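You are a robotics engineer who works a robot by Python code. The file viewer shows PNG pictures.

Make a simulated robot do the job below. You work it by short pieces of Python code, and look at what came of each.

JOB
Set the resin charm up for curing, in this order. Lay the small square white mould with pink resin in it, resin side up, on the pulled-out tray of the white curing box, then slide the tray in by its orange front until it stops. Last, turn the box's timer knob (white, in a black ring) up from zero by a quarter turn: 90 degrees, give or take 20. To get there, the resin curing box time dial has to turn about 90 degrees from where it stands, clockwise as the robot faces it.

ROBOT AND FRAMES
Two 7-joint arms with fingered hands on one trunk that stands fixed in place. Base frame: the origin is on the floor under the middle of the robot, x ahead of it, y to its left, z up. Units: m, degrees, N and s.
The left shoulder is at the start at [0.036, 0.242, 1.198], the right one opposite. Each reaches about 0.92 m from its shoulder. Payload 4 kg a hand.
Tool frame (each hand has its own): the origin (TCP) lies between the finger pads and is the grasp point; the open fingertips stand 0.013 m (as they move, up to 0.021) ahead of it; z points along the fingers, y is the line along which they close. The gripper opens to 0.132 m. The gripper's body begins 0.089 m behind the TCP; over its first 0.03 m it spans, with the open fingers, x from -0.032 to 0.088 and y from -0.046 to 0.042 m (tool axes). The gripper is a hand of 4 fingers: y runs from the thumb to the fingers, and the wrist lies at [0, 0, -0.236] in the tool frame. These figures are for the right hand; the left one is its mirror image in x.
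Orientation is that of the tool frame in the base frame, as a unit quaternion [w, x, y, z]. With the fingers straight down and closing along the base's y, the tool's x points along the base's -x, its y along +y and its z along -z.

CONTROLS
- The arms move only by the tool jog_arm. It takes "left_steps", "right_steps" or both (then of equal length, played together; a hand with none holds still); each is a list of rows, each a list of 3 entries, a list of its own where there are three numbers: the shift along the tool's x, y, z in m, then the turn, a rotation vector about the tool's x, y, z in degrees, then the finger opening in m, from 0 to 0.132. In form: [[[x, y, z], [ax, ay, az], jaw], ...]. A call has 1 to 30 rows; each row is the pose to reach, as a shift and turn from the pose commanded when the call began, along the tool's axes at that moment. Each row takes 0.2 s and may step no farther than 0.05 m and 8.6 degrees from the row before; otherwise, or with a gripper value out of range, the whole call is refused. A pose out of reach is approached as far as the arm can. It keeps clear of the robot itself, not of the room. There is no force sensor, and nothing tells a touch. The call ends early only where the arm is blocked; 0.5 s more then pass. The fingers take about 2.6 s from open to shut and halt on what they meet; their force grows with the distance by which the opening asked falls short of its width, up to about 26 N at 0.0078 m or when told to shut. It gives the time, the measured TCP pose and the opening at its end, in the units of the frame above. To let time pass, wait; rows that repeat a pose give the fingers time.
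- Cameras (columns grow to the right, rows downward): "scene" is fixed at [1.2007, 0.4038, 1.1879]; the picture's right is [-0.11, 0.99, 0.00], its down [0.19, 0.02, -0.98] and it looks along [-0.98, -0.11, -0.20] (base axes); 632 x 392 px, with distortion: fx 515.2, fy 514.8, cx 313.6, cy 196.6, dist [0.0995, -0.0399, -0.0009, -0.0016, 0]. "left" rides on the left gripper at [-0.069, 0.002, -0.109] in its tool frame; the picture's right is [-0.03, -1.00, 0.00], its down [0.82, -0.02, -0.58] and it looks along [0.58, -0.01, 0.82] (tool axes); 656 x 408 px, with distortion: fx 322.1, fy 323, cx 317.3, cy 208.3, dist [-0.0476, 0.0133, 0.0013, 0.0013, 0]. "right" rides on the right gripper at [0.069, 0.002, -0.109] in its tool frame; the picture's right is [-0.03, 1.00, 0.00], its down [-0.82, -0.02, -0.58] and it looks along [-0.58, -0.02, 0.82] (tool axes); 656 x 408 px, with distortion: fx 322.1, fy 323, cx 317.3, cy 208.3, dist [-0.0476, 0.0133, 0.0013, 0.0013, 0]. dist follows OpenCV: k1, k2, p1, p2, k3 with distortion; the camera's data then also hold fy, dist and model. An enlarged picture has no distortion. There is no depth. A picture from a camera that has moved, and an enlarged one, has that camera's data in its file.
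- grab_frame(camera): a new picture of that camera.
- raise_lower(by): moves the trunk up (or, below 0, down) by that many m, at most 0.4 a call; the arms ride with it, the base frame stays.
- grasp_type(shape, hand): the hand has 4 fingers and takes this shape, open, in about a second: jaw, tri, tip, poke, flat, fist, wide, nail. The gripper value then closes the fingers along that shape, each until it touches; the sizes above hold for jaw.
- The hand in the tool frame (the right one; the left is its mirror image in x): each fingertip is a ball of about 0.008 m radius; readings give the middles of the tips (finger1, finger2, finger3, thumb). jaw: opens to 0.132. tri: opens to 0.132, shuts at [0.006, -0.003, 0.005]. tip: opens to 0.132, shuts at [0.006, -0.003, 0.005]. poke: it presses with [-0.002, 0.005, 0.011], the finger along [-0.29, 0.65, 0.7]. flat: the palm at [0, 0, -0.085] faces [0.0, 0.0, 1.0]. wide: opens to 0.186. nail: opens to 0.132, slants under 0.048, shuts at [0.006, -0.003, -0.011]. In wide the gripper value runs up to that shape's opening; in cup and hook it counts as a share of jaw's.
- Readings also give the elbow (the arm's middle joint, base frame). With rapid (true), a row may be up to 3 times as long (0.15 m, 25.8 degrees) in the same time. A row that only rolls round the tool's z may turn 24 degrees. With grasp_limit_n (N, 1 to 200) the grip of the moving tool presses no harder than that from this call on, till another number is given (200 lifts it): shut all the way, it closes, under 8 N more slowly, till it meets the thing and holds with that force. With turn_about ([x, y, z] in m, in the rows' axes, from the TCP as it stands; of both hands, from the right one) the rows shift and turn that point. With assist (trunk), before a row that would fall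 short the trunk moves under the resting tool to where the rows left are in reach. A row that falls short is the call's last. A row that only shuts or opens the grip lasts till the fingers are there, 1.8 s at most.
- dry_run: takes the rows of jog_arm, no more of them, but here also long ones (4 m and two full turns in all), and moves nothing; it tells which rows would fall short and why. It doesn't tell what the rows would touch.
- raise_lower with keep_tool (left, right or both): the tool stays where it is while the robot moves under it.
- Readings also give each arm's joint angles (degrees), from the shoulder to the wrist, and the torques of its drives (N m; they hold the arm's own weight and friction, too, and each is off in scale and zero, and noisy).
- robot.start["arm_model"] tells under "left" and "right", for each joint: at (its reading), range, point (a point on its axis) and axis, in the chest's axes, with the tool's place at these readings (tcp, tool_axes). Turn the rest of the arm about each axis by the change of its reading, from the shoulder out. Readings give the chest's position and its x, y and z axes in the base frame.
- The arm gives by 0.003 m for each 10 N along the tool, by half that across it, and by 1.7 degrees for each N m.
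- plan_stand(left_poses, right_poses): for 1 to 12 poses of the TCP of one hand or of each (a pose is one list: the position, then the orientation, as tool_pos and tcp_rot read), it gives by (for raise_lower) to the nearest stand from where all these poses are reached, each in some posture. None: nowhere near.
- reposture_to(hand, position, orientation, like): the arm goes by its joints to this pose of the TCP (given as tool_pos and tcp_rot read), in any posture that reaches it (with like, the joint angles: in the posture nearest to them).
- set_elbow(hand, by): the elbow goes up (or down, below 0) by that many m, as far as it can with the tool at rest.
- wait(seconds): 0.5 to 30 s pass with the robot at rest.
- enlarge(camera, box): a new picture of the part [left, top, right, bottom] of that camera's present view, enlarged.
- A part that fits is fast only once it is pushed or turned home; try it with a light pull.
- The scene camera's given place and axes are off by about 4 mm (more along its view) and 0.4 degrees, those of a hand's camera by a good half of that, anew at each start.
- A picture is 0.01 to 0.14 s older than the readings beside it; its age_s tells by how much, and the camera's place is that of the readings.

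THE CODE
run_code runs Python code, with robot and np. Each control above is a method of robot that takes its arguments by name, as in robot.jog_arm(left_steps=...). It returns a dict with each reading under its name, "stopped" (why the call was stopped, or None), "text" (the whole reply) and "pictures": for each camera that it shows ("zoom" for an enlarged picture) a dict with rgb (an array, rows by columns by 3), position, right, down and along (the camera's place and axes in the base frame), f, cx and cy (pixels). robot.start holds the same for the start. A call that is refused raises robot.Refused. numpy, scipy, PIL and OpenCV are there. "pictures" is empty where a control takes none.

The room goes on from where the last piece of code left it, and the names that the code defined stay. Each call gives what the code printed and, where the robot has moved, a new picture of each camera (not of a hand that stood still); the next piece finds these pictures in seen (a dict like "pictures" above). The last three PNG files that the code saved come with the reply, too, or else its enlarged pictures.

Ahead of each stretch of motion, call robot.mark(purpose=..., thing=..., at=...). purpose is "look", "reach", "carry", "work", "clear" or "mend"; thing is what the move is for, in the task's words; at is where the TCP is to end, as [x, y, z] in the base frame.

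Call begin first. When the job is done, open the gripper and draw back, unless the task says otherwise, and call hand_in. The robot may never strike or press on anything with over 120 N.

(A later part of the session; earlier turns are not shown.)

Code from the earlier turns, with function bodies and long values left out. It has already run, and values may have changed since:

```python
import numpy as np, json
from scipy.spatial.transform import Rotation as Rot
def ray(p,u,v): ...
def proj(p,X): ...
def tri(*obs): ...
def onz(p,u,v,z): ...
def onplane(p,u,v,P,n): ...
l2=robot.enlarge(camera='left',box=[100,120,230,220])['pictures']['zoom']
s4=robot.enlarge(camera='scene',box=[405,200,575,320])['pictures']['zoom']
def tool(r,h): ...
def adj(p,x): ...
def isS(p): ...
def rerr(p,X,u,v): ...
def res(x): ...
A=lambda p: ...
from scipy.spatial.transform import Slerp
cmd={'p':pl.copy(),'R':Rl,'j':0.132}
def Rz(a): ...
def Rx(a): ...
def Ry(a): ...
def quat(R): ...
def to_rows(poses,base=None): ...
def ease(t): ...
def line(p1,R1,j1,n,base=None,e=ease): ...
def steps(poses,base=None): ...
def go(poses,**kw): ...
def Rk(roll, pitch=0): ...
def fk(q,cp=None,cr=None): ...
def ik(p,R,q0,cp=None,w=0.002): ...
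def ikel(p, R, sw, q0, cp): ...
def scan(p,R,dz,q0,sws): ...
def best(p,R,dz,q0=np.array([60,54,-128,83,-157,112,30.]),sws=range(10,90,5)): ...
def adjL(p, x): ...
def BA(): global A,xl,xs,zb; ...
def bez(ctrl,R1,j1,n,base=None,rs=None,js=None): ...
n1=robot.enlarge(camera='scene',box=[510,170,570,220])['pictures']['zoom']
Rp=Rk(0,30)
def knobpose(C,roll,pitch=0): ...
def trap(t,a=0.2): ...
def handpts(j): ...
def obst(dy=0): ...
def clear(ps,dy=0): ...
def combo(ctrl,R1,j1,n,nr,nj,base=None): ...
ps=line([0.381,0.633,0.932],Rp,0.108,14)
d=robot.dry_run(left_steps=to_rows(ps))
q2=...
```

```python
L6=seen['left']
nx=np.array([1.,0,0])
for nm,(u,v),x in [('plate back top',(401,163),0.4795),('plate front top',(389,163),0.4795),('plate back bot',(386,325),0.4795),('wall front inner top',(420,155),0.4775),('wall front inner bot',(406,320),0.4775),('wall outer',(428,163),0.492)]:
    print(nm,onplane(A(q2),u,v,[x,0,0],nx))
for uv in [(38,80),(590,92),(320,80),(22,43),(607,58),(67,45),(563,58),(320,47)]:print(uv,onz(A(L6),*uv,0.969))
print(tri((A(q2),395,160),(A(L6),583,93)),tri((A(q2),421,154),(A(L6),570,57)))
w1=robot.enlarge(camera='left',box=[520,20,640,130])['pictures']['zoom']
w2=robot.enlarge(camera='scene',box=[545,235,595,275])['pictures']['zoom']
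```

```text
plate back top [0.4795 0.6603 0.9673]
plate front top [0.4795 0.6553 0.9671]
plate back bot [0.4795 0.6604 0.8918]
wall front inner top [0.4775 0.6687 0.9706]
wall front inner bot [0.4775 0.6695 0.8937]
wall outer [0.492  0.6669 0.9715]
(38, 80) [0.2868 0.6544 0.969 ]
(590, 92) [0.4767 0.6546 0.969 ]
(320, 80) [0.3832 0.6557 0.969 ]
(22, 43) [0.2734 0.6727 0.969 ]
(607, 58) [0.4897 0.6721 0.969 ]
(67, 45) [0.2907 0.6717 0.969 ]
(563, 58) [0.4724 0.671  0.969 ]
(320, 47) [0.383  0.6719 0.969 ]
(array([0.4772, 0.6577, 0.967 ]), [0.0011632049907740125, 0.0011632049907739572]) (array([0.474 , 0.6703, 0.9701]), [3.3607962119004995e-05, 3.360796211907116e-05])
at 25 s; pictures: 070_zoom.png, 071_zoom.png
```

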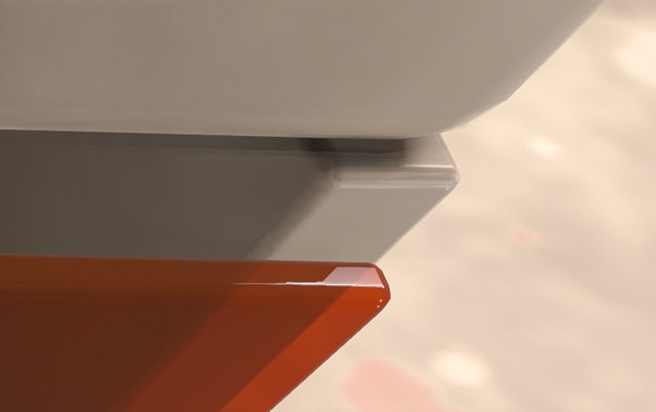

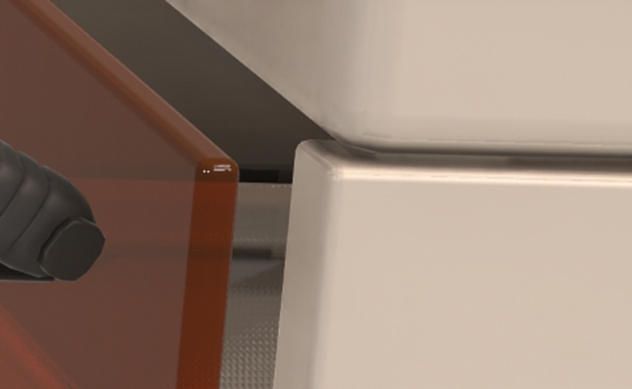

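```python
r=go(line([0.381,0.6442,0.932],Rp,0.108,4))
w3=robot.enlarge(camera='scene',box=[545,235,595,275])['pictures']['zoom']
```

```text
stopped None pos [0.3823 0.6392 0.9324] err [ 0.0013 -0.005   0.0004] rot err [-0.2689  0.2808  0.1621] w 0.1078
tips [[-0.0176, 0.0607, 0.0047], [0.0185, 0.0628, 0.0051], [0.018, -0.0623, 0.0051], [-0.0174, -0.0624, 0.0053]] q [49.6, 48.5, -109.6, 65.1, -151.0, 78.5, 59.0] tau [11.71, 17.87, 2.07, -5.34, -0.88, 1.67, 0.04] elbow [0.2079, 0.4865, 1.3263] chest [0.0022, -0.0004, 1.4976]
at 26 s; pictures: scene, left, 073_zoom.png
```

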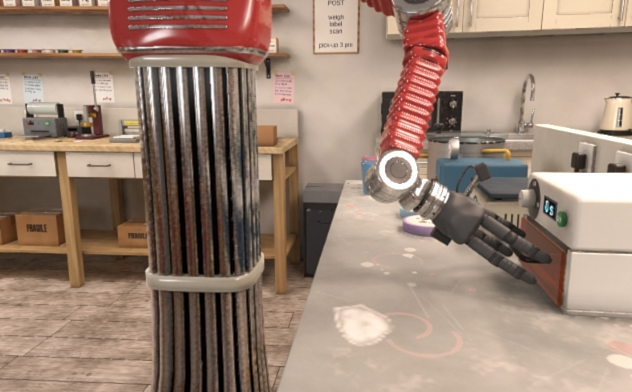

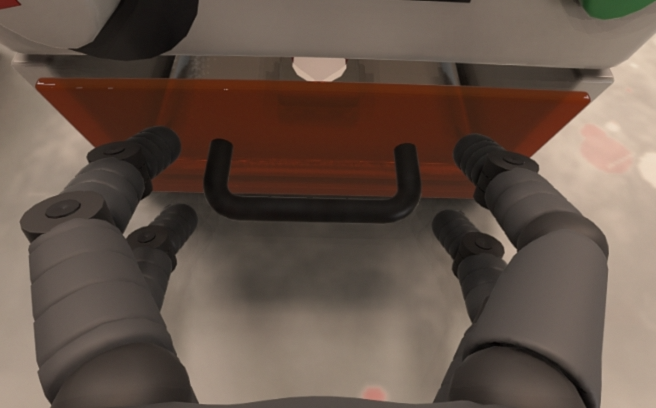

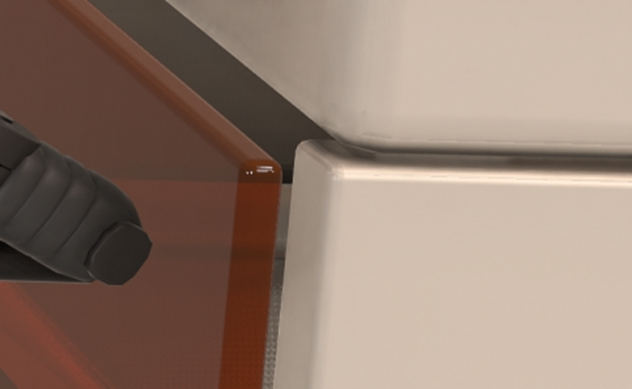

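```python
q=np.array(r['left_joint angles']);J=np.array([(fk(q+np.eye(7)[i]*0.1)[0]-fk(q)[0])/np.radians(0.1) for i in range(7)])
dt=np.array(r['left_joint torques'])-np.array([12.09, 11.23, 3.64, -1.81, -0.59, 0.99, 0.2])
print('force',np.linalg.lstsq(J,dt,rcond=None)[0])
print('knob face',tri((A(n1),173,222),(A(l2),340,243)))
ny=np.array([0,1.,0])
print('ring',[onplane(A(n1),u,v,[0,0.668,0],ny) for u,v in [(277,65),(268,386),(320,225),(225,225)]])
print('knob',[onplane(A(n1),u,v,[0.312,0,0],nx) for u,v in [(178,155),(172,289),(262,151),(255,297)]])
Ck=np.array([0.3125,0.656,1.0065]);r0=-40
pk,Rk0=knobpose(Ck-[0,0.028,0],r0)
def combo2(ctrl,R1,j1,n,nr,nj,base=None):
    base=base or cmd;ps=bez(ctrl,R1,j1,n,base);sl=Slerp([0,1],Rot.concatenate([base['R'],R1]))
    return [(p,sl(trap((i+1-nr[0])/(nr[1]-nr[0]),0.25)),base['j']+(j1-base['j'])*float(np.clip((i+1-nj[0])/(nj[1]-nj[0]),0,1))) for i,(p,_,_) in enumerate(ps)]
ps=combo2([[0.381,0.585,0.95],[0.375,0.58,1.015],[pk[0],0.59,pk[2]],pk],Rk0,0.046,14,(3,13),(5,12))
print(pk,steps(ps),clear(ps[1:],0.149))
for x in ps: print(x[0],round(x[2],3),{k:v[0] for k,v in clear([x],0.149).items()})
d=robot.dry_run(left_steps=to_rows(ps));print(d['text'])
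```

```text
force [-0.7248  9.7069 -0.3973]
knob face (array([0.316 , 0.649 , 1.0083]), [0.00020726556624808666, 0.0002072655662479806])
ring [array([0.3154, 0.668 , 1.0424]), array([0.327 , 0.668 , 0.9756]), array([0.3518, 0.668 , 1.0155]), array([0.2881, 0.668 , 1.0023])]
knob [array([0.312 , 0.6503, 1.0221]), array([0.312 , 0.6512, 0.9929]), array([0.312 , 0.6674, 1.0233]), array([0.312 , 0.6684, 0.9915])]
[0.3009 0.623  1.0203] (np.float64(0.0179), np.float64(6.62)) {'bench': (0.0271, 0), 'box': (0.0123, 0), 'plate': (0.0038, 0), 'handle': (0.0117, 0), 'knob': (0.0154, 12), 'go': (0.0368, 0)}
[0.381  0.6419 0.9328] 0.108 {'bench': 0.0247, 'box': 0.0058, 'plate': -0.0027, 'handle': 0.0112, 'knob': 0.0285, 'go': 0.0357}
[0.3809 0.6354 0.9352] 0.108 {'bench': 0.0271, 'box': 0.0123, 'plate': 0.0038, 'handle': 0.0117, 'knob': 0.0283, 'go': 0.0368}
[0.3806 0.626  0.9401] 0.108 {'bench': 0.032, 'box': 0.0217, 'plate': 0.0132, 'handle': 0.0132, 'knob': 0.0293, 'go': 0.0391}
[0.3794 0.6152 0.9481] 0.108 {'bench': 0.0388, 'box': 0.0324, 'plate': 0.0239, 'handle': 0.0159, 'knob': 0.0313, 'go': 0.0385}
[0.3764 0.6046 0.9594] 0.108 {'bench': 0.0466, 'box': 0.0427, 'plate': 0.0351, 'handle': 0.0216, 'knob': 0.0327, 'go': 0.0377}
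[0.3705 0.5963 0.9732] 0.099 {'bench': 0.0557, 'box': 0.0511, 'plate': 0.0472, 'handle': 0.0303, 'knob': 0.0368, 'go': 0.0451}
[0.3609 0.5915 0.9876] 0.09 {'bench': 0.0661, 'box': 0.0567, 'plate': 0.0559, 'handle': 0.0395, 'knob': 0.0405, 'go': 0.0584}
[0.3481 0.5905 1.0001] 0.081 {'bench': 0.074, 'box': 0.0587, 'plate': 0.0613, 'handle': 0.0455, 'knob': 0.0423, 'go': 0.0721}
[0.334  0.5931 1.0095] 0.073 {'bench': 0.0794, 'box': 0.0577, 'plate': 0.06, 'handle': 0.0505, 'knob': 0.0421, 'go': 0.0816}
[0.3205 0.5984 1.0156] 0.064 {'bench': 0.0826, 'box': 0.0543, 'plate': 0.0535, 'handle': 0.0541, 'knob': 0.0409, 'go': 0.0918}
[0.3096 0.6058 1.0188] 0.055 {'bench': 0.0816, 'box': 0.0491, 'plate': 0.0453, 'handle': 0.056, 'knob': 0.033, 'go': 0.1011}
[0.3031 0.614  1.02  ] 0.046 {'bench': 0.0802, 'box': 0.042, 'plate': 0.0374, 'handle': 0.057, 'knob': 0.0235, 'go': 0.1052}
[0.3011 0.6205 1.0203] 0.046 {'bench': 0.0783, 'box': 0.0355, 'plate': 0.0311, 'handle': 0.0576, 'knob': 0.0176, 'go': 0.104}
[0.3009 0.623  1.0203] 0.046 {'bench': 0.0783, 'box': 0.033, 'plate': 0.0289, 'handle': 0.0578, 'knob': 0.0154, 'go': 0.1031}
every row is in reach
left fingertips at the last pose, as now bent (base frame): [[0.242, 0.628, 0.994], [0.266, 0.628, 0.967], [0.361, 0.628, 1.046], [0.337, 0.628, 1.074]]
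at 26 s; pictures: scene
```

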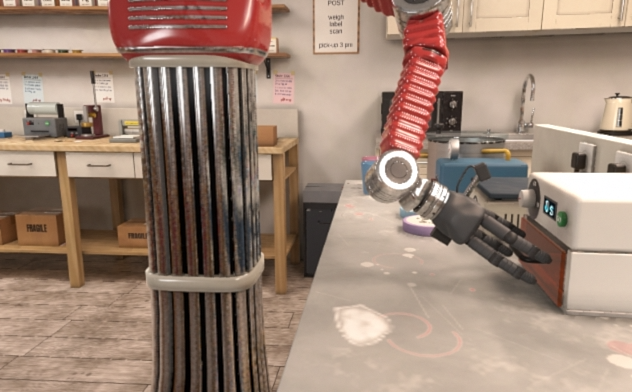

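```python
print('travel',onplane(A(w3),281,170,[0.4795,0,0],nx)-onplane(A(s4),196,160,[0.4795,0,0],nx))
Ck=np.array([0.316,0.656,1.008]);r0=-40
pk,Rk0=knobpose(Ck-[0,0.028,0],r0)
ps=combo2([[0.381,0.585,0.95],[0.375,0.58,1.015],[pk[0],0.59,pk[2]],pk],Rk0,0.048,13,(2,12),(5,12))
print(steps(ps),clear(ps[1:],0.149))
robot.mark(purpose='reach',thing='timer knob',at=[float(v) for v in knobpose(Ck,r0)[0]])
r=go(ps)
L7=seen['left']
v1=robot.enlarge(camera='scene',box=[480,160,580,240])['pictures']['zoom']
```

```text
travel [0.     0.1496 0.0011]
(np.float64(0.0192), np.float64(6.62)) {'bench': (0.0277, 0), 'box': (0.0134, 0), 'plate': (0.0049, 0), 'handle': (0.0118, 0), 'knob': (0.0144, 11), 'go': (0.0359, 2)}
stopped None pos [0.3055 0.6224 1.022 ] err [ 0.0011 -0.0006  0.0002] rot err [-0.2496 -0.0592 -0.1518] w 0.0475
tips [[-0.0176, 0.0305, 0.0047], [0.0182, 0.0303, 0.0046], [0.0174, -0.0321, 0.0056], [-0.0174, -0.0309, 0.0047]] q [51.8, 46.9, -125.4, 76.8, -154.8, 111.8, 115.8] tau [10.5, 9.96, 2.68, -0.96, -0.24, 1.09, 0.14] elbow [0.2112, 0.4807, 1.3264] chest [0.0005, -0.0005, 1.4986]
at 29 s; pictures: scene, left, 078_zoom.png
```

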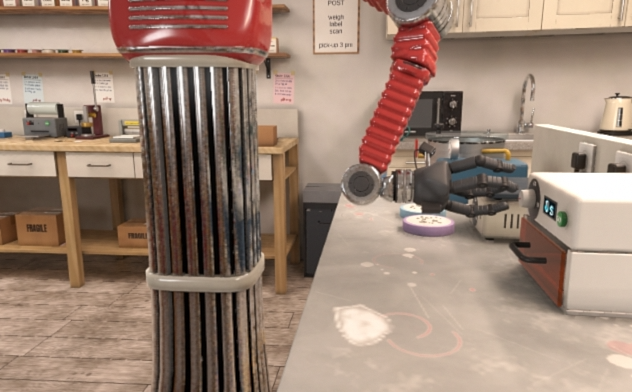

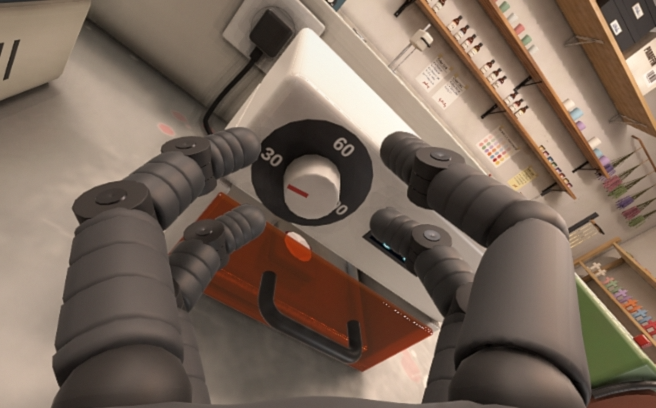

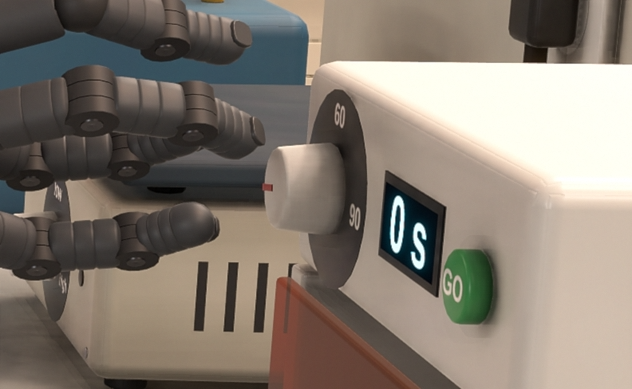

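```python
v2=robot.enlarge(camera='left',box=[235,110,395,240])['pictures']['zoom']
v3=robot.enlarge(camera='scene',box=[495,170,555,220])['pictures']['zoom']
p,R=tool(r,'left');T=p+R.apply(np.array(r['left_fingertips']));print(T,(T[1]+T[2])/2,proj(A(v3),T))
```

```text
[[0.2708 0.6272 1.0158]
 [0.294  0.6269 0.9885]
 [0.3413 0.6279 1.0293]
 [0.318  0.6272 1.0552]] [0.3177 0.6274 1.0089] [[132.5113 146.7441]
 [147.8223 287.7341]
 [221.6798 145.4116]
 [198.3679   4.7576]]
at 29 s; pictures: 080_zoom.png, 081_zoom.png
```

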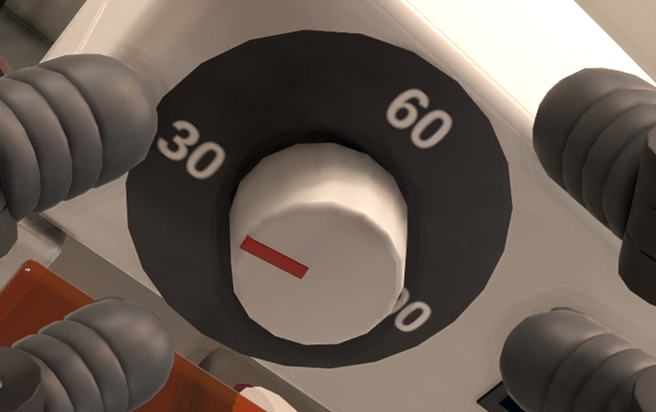

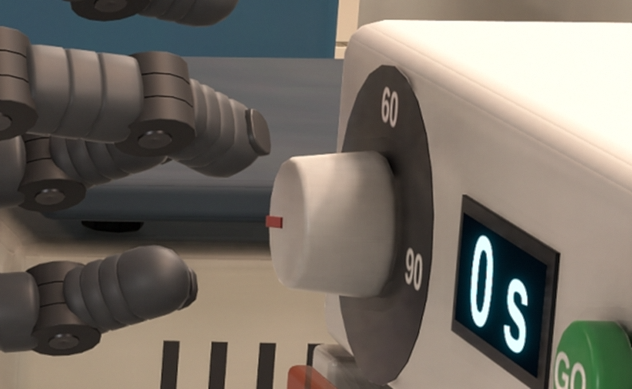

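```python
Xf,e=tri((A(v3),287,222),(A(v2),318,277));print('face',Xf,e)
print('60',tri((A(v3),389,107),(A(v2),419,118)))
print('mark',tri((A(v3),274,222),(A(v2),274,257)))
def circ(pts):
    pts=np.array(pts)[:,[0,2]];Aa=np.c_[2*pts,np.ones(len(pts))];s=np.linalg.lstsq(Aa,(pts**2).sum(1),rcond=None)[0];return s[:2],np.sqrt(s[2]+s[:2]@s[:2])
print('ring',circ([onplane(A(v2),u,v,[0,0.668,0],ny) for u,v in [(320,30),(411,49),(481,108),(512,206),(480,299),(399,354),(305,368),(215,341),(148,279),(126,190),(228,47)]]))
print('face',circ([onplane(A(v2),u,v,[0,0.6495,0],ny) for u,v in [(232,270),(248,312),(280,336),(320,345),(362,334),(392,306),(404,268),(385,228),(330,206),(265,222)]]))
a0=onplane(A(v2),305,272,[0,0.6485,0],ny);a1=onplane(A(v2),243,243,[0,0.6485,0],ny);dm=a1-a0;ang0=np.degrees(np.arctan2(dm[0],dm[2]));print(a0,a1,'mark angle cw from up',ang0)
for n,o,t in [('f2',[(v3,150,282),(v2,122,345)],T[1]),('f3',[(v3,226,140),(v2,549,355)],T[2])]:
    X,e=tri(*[(A(p),u,v) for p,u,v in o]);print(n,X,X-t,np.round(e,4))
```

```text
face [0.316  0.6487 1.0074] [0.0010689175773841099, 0.0010689175773842918]
60 (array([0.3159, 0.6679, 1.0325]), [0.0011047061379005536, 0.001104706137900353])
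mark (array([0.3081, 0.6482, 1.0058]), [0.0010163710408416802, 0.0010163710408415464])
ring (array([0.3164, 1.006 ]), np.float64(0.03410903458300317))
face (array([0.3167, 1.0058]), np.float64(0.013635297929199586))
[0.3139 0.6485 1.0056] [0.3031 0.6485 1.0033] mark angle cw from up -102.27021405814959
f2 [0.2939 0.6273 0.9898] [-0.0001  0.0004  0.0013] [0. 0.]
f3 [0.3411 0.6284 1.0296] [-0.0002  0.0005  0.0003] [0.001 0.001]
at 29 s; pictures: none, as the robot has not moved
```

```python
Ck=np.array([0.3148,0.657,1.0057])
pk,Rk0=knobpose(Ck,r0)
ps=line(pk,Rk0,0.044,5)+[(pk,Rk0,0.02)]
r=go(ps,grasp_limit_n=12)
v4=robot.enlarge(camera='scene',box=[495,170,555,220])['pictures']['zoom']
v5=robot.enlarge(camera='left',box=[225,110,415,280])['pictures']['zoom']
```

```text
stopped None pos [0.3049 0.6518 1.019 ] err [ 0.0017 -0.0002 -0.0005] rot err [-0.3965 -0.0592 -0.0833] w 0.0195
tips [[-0.0177, 0.0175, 0.0047], [0.0186, 0.0199, 0.0061], [0.0181, -0.0212, 0.0068], [-0.0182, -0.0179, 0.0058]] q [51.4, 48.3, -125.8, 73.8, -155.9, 107.7, 115.0] tau [10.66, 10.39, 2.72, -1.3, -0.27, 1.18, 0.17] elbow [0.2076, 0.4905, 1.3279] chest [0.0004, -0.0006, 1.4986]
at 32 s; pictures: scene, left, 083_zoom.png, 084_zoom.png
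```

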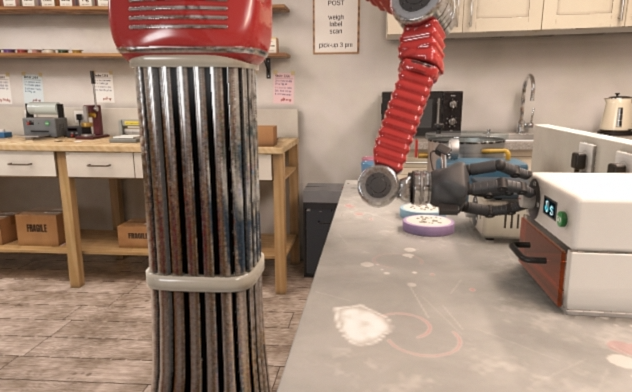

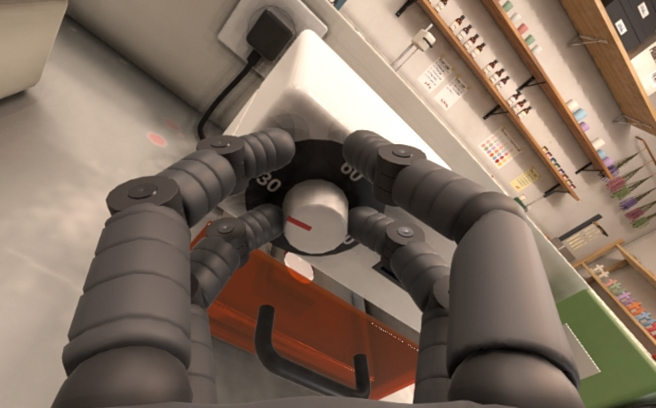

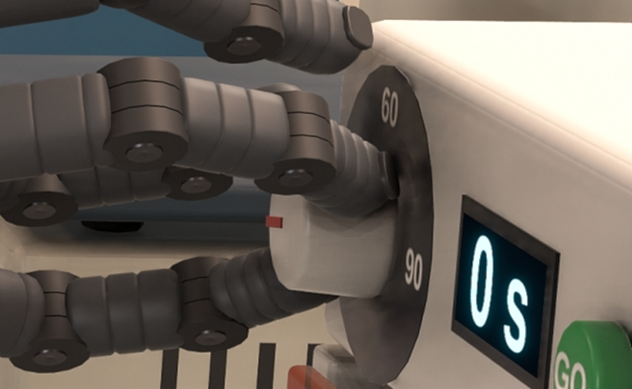

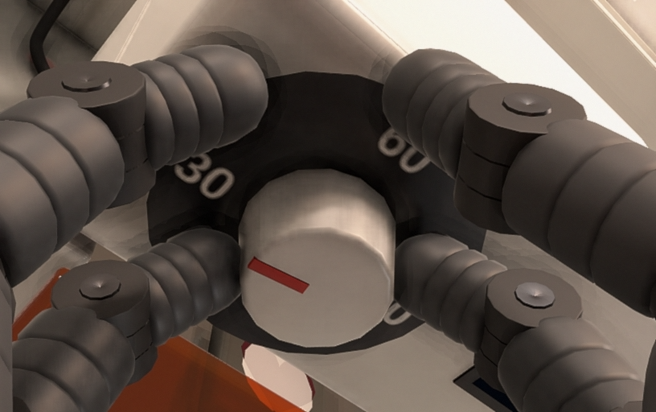

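```python
ps=[(*knobpose(Ck,r0+90*trap(i/14,0.2)),0.02) for i in range(1,15)]
print(steps(ps),clear(ps,0.149));d=robot.dry_run(left_steps=to_rows(ps));print(d['text'])
if 'every row is in reach' in d['text']:
    robot.mark(purpose='work',thing='timer knob',at=[float(v) for v in ps[-1][0]])
    r=go(ps)
    v6=robot.enlarge(camera='scene',box=[495,165,585,235])['pictures']['zoom']
    v7=robot.enlarge(camera='left',box=[225,110,415,280])['pictures']['zoom']
```

```text
(np.float64(0.0025), np.float64(8.04)) {'bench': (0.0753, 13), 'box': (0.004, 0), 'plate': (0.0152, 13), 'handle': (0.0225, 13), 'knob': (-0.008, 0), 'go': (0.0769, 13)}
every row is in reach
left fingertips at the last pose, as now bent (base frame): [[0.331, 0.657, 1.043], [0.302, 0.658, 1.022], [0.329, 0.658, 0.99], [0.355, 0.658, 1.015]]
stopped None pos [0.3292 0.6512 1.0182] err [ 0.0006 -0.0008  0.0009] rot err [-0.3394  0.1307  0.2215] w 0.0192
tips [[-0.0177, 0.0175, 0.0047], [0.0179, 0.0195, 0.0068], [0.0181, -0.0197, 0.0057], [-0.0182, -0.0179, 0.0058]] q [58.9, 40.8, -141.0, 68.5, -142.7, 101.5, 28.8] tau [12.55, 9.52, 2.09, -2.47, -0.21, 0.98, 0.3] elbow [0.2479, 0.4615, 1.3341] chest [0.0002, -0.0007, 1.4991]
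at 35 s; pictures: scene, left, 088_zoom.png, 089_zoom.png
```

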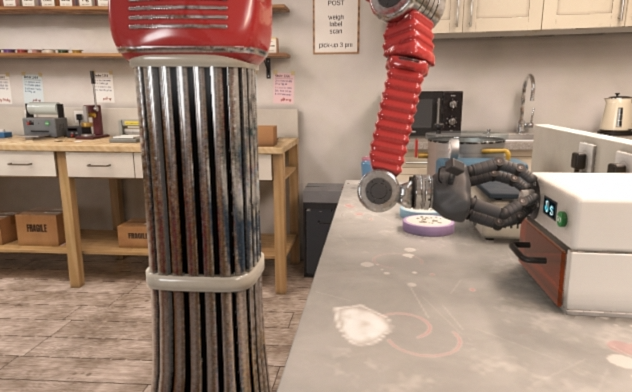

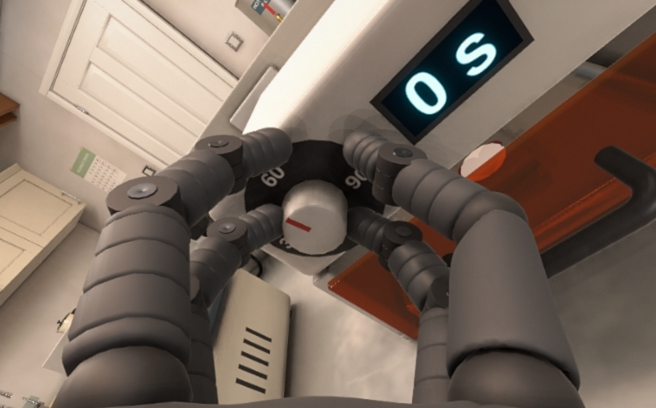

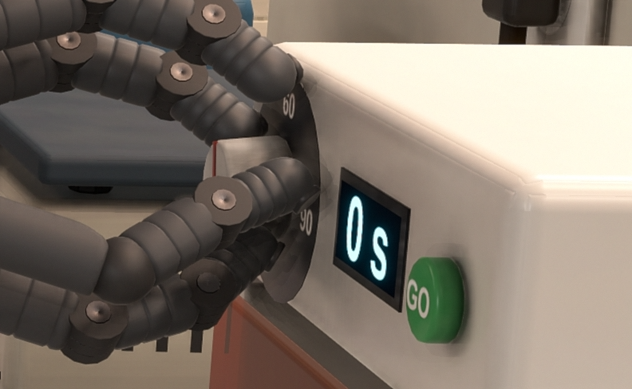

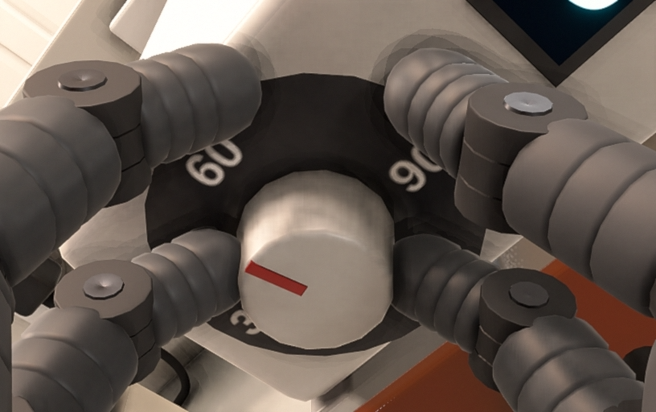

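```python
def mang(z,i,o):
    a0=onplane(A(z),*i,[0,0.6485,0],ny);a1=onplane(A(z),*o,[0,0.6485,0],ny);dm=a1-a0;return np.degrees(np.arctan2(dm[0],dm[2]))
b0=mang(v5,(306,288),(251,263));b1=mang(v7,(305,291),(248,267));print(ang0,b0,b1,b1-ang0)
pk,Rk1=knobpose(Ck,r0+90)
ps=[(pk,Rk1,0.044)]+bez([pk+[0,-0.06,0],pk+[0.005,-0.12,0.05]],Rk1,0.044,8,js=lambda s:0.044+0.05*np.clip((s-0.2)/0.8,0,1))
print(steps(ps));
for x in ps: print(x[0],round(x[2],3),{k:v[0] for k,v in clear([x],0.149).items()})
print(robot.dry_run(left_steps=to_rows(ps))['text'])
```

```text
-102.27021405814959 -101.18210739621769 -12.644018222065869 89.62619583608372
(np.float64(0.0244), np.float64(0.0))
[0.3286 0.652  1.0173] 0.044 {'bench': 0.0727, 'box': 0.004, 'plate': 0.0062, 'handle': 0.0195, 'knob': 0.0014, 'go': 0.0694}
[0.3286 0.6463 1.0174] 0.044 {'bench': 0.0728, 'box': 0.0097, 'plate': 0.0086, 'handle': 0.0196, 'knob': 0.0015, 'go': 0.0711}
[0.3287 0.6313 1.0188] 0.044 {'bench': 0.0742, 'box': 0.0247, 'plate': 0.0206, 'handle': 0.0227, 'knob': 0.0078, 'go': 0.077}
[0.3292 0.6105 1.0232] 0.051 {'bench': 0.0777, 'box': 0.0455, 'plate': 0.04, 'handle': 0.0351, 'knob': 0.0272, 'go': 0.0847}
[0.33   0.5877 1.0316] 0.063 {'bench': 0.0845, 'box': 0.0683, 'plate': 0.063, 'handle': 0.0501, 'knob': 0.0496, 'go': 0.0936}
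[0.3312 0.5661 1.0429] 0.074 {'bench': 0.0942, 'box': 0.0899, 'plate': 0.0856, 'handle': 0.0696, 'knob': 0.0716, 'go': 0.1055}
[0.3323 0.5484 1.0546] 0.084 {'bench': 0.1024, 'box': 0.1076, 'plate': 0.1049, 'handle': 0.088, 'knob': 0.0898, 'go': 0.1174}
[0.3332 0.5364 1.0637] 0.091 {'bench': 0.1088, 'box': 0.1196, 'plate': 0.1183, 'handle': 0.1013, 'knob': 0.1022, 'go': 0.1265}
[0.3336 0.532  1.0673] 0.094 {'bench': 0.1114, 'box': 0.124, 'plate': 0.1233, 'handle': 0.1064, 'knob': 0.1068, 'go': 0.13}
left hand would fall short: row 9 (row 9: joint 3, 6 at its end (1 is at the shoulder); short by 0.005 m and 0.0 degrees; another posture of the arm reaches the last pose; with assist the robot looks for a place from which the rows are in reach)
left fingertips at the last pose, as now bent (base frame): [[0.336, 0.537, 1.093], [0.308, 0.538, 1.071], [0.333, 0.538, 1.041], [0.36, 0.538, 1.065]]
at 35 s; pictures: scene
```

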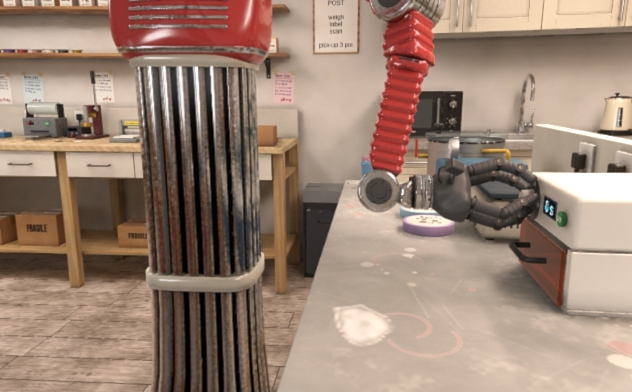

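```python
pe=pk+[0.008,-0.115,0.02]
ps=[(pk,Rk1,0.044)]+bez([pk+[0,-0.06,0],pe],Rx(-12)*Rk1,0.044,8,rs=lambda s:(s-0.25)/0.75,js=lambda s:0.044+0.06*np.clip((s-0.25)/0.75,0,1))
print(steps(ps),clear(ps[2:],0.149));d=robot.dry_run(left_steps=to_rows(ps));print(d['text'])
if 'every row is in reach' in d['text']:
    robot.mark(purpose='clear',thing='timer knob',at=[float(v) for v in pe])
    r=go(ps)
    e1=robot.enlarge(camera='scene',box=[480,160,632,325])['pictures']['zoom']
    e2=robot.enlarge(camera='left',box=[230,30,560,260])['pictures']['zoom']
```

```text
(np.float64(0.0216), np.float64(2.94)) {'bench': (0.0731, 0), 'box': (0.0224, 0), 'plate': (0.0181, 0), 'handle': (0.0211, 0), 'knob': (0.0055, 0), 'go': (0.0759, 0)}
every row is in reach
left fingertips at the last pose, as now bent (base frame): [[0.339, 0.547, 1.061], [0.311, 0.543, 1.04], [0.336, 0.537, 1.01], [0.363, 0.542, 1.034]]
stopped None pos [0.3358 0.5355 1.0381] err [-0.0008 -0.0015  0.0008] rot err [ 0.0842  0.0867 -0.0266] w 0.1029
tips [[-0.0179, 0.0592, 0.0061], [0.0177, 0.0596, 0.0061], [0.0178, -0.0593, 0.0059], [-0.0175, -0.0602, 0.0047]] q [66.9, 41.2, -135.5, 90.6, -138.6, 110.6, 31.5] tau [12.41, 5.29, 3.22, -0.7, -0.19, 1.11, 0.18] elbow [0.2704, 0.4588, 1.3684] chest [0.0005, -0.0005, 1.4991]
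at 38 s; pictures: scene, left, 095_zoom.png, 096_zoom.png
```

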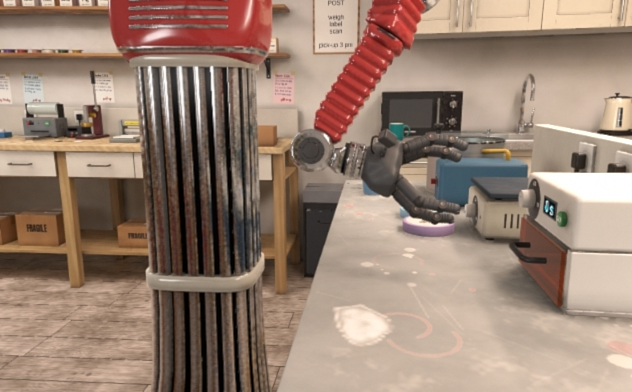

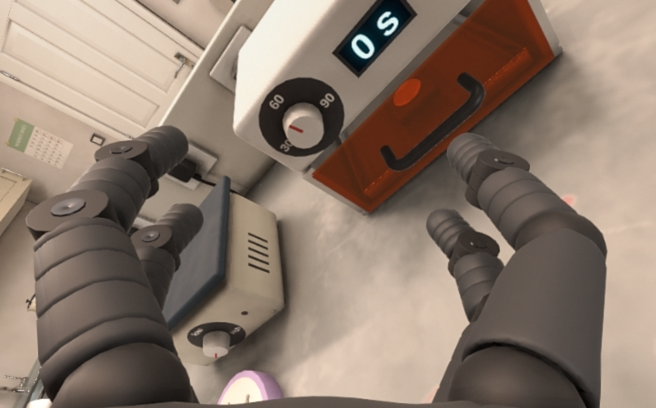

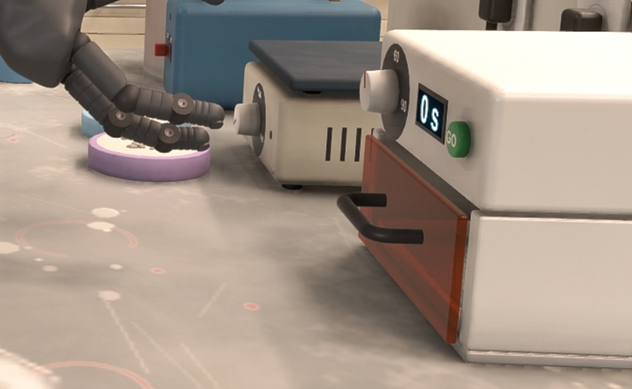

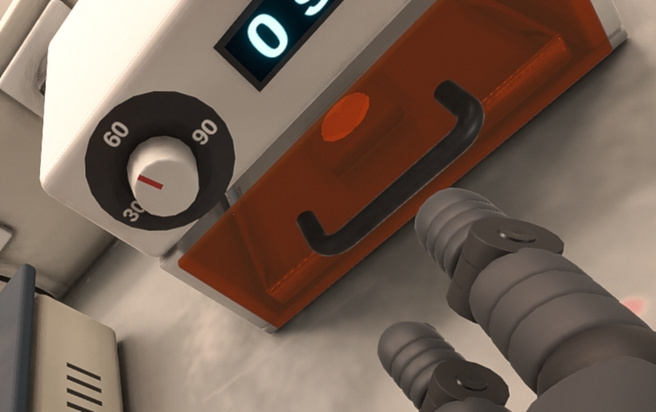

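```python
print('turn',mang(e2,(162,187),(139,178))-ang0)
w4=robot.enlarge(camera='scene',box=[545,235,595,275])['pictures']['zoom']
print('resin at',onz(A(e2),345,117,0.91))
```

```text
turn 88.20463229629684
resin at [0.3831 0.7374 0.91  ]
at 38 s; pictures: 098_zoom.png
```

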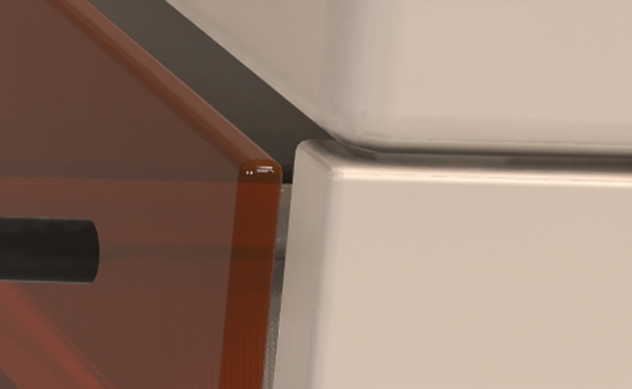

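Request:
hand_in()

```text
Handed in.
```

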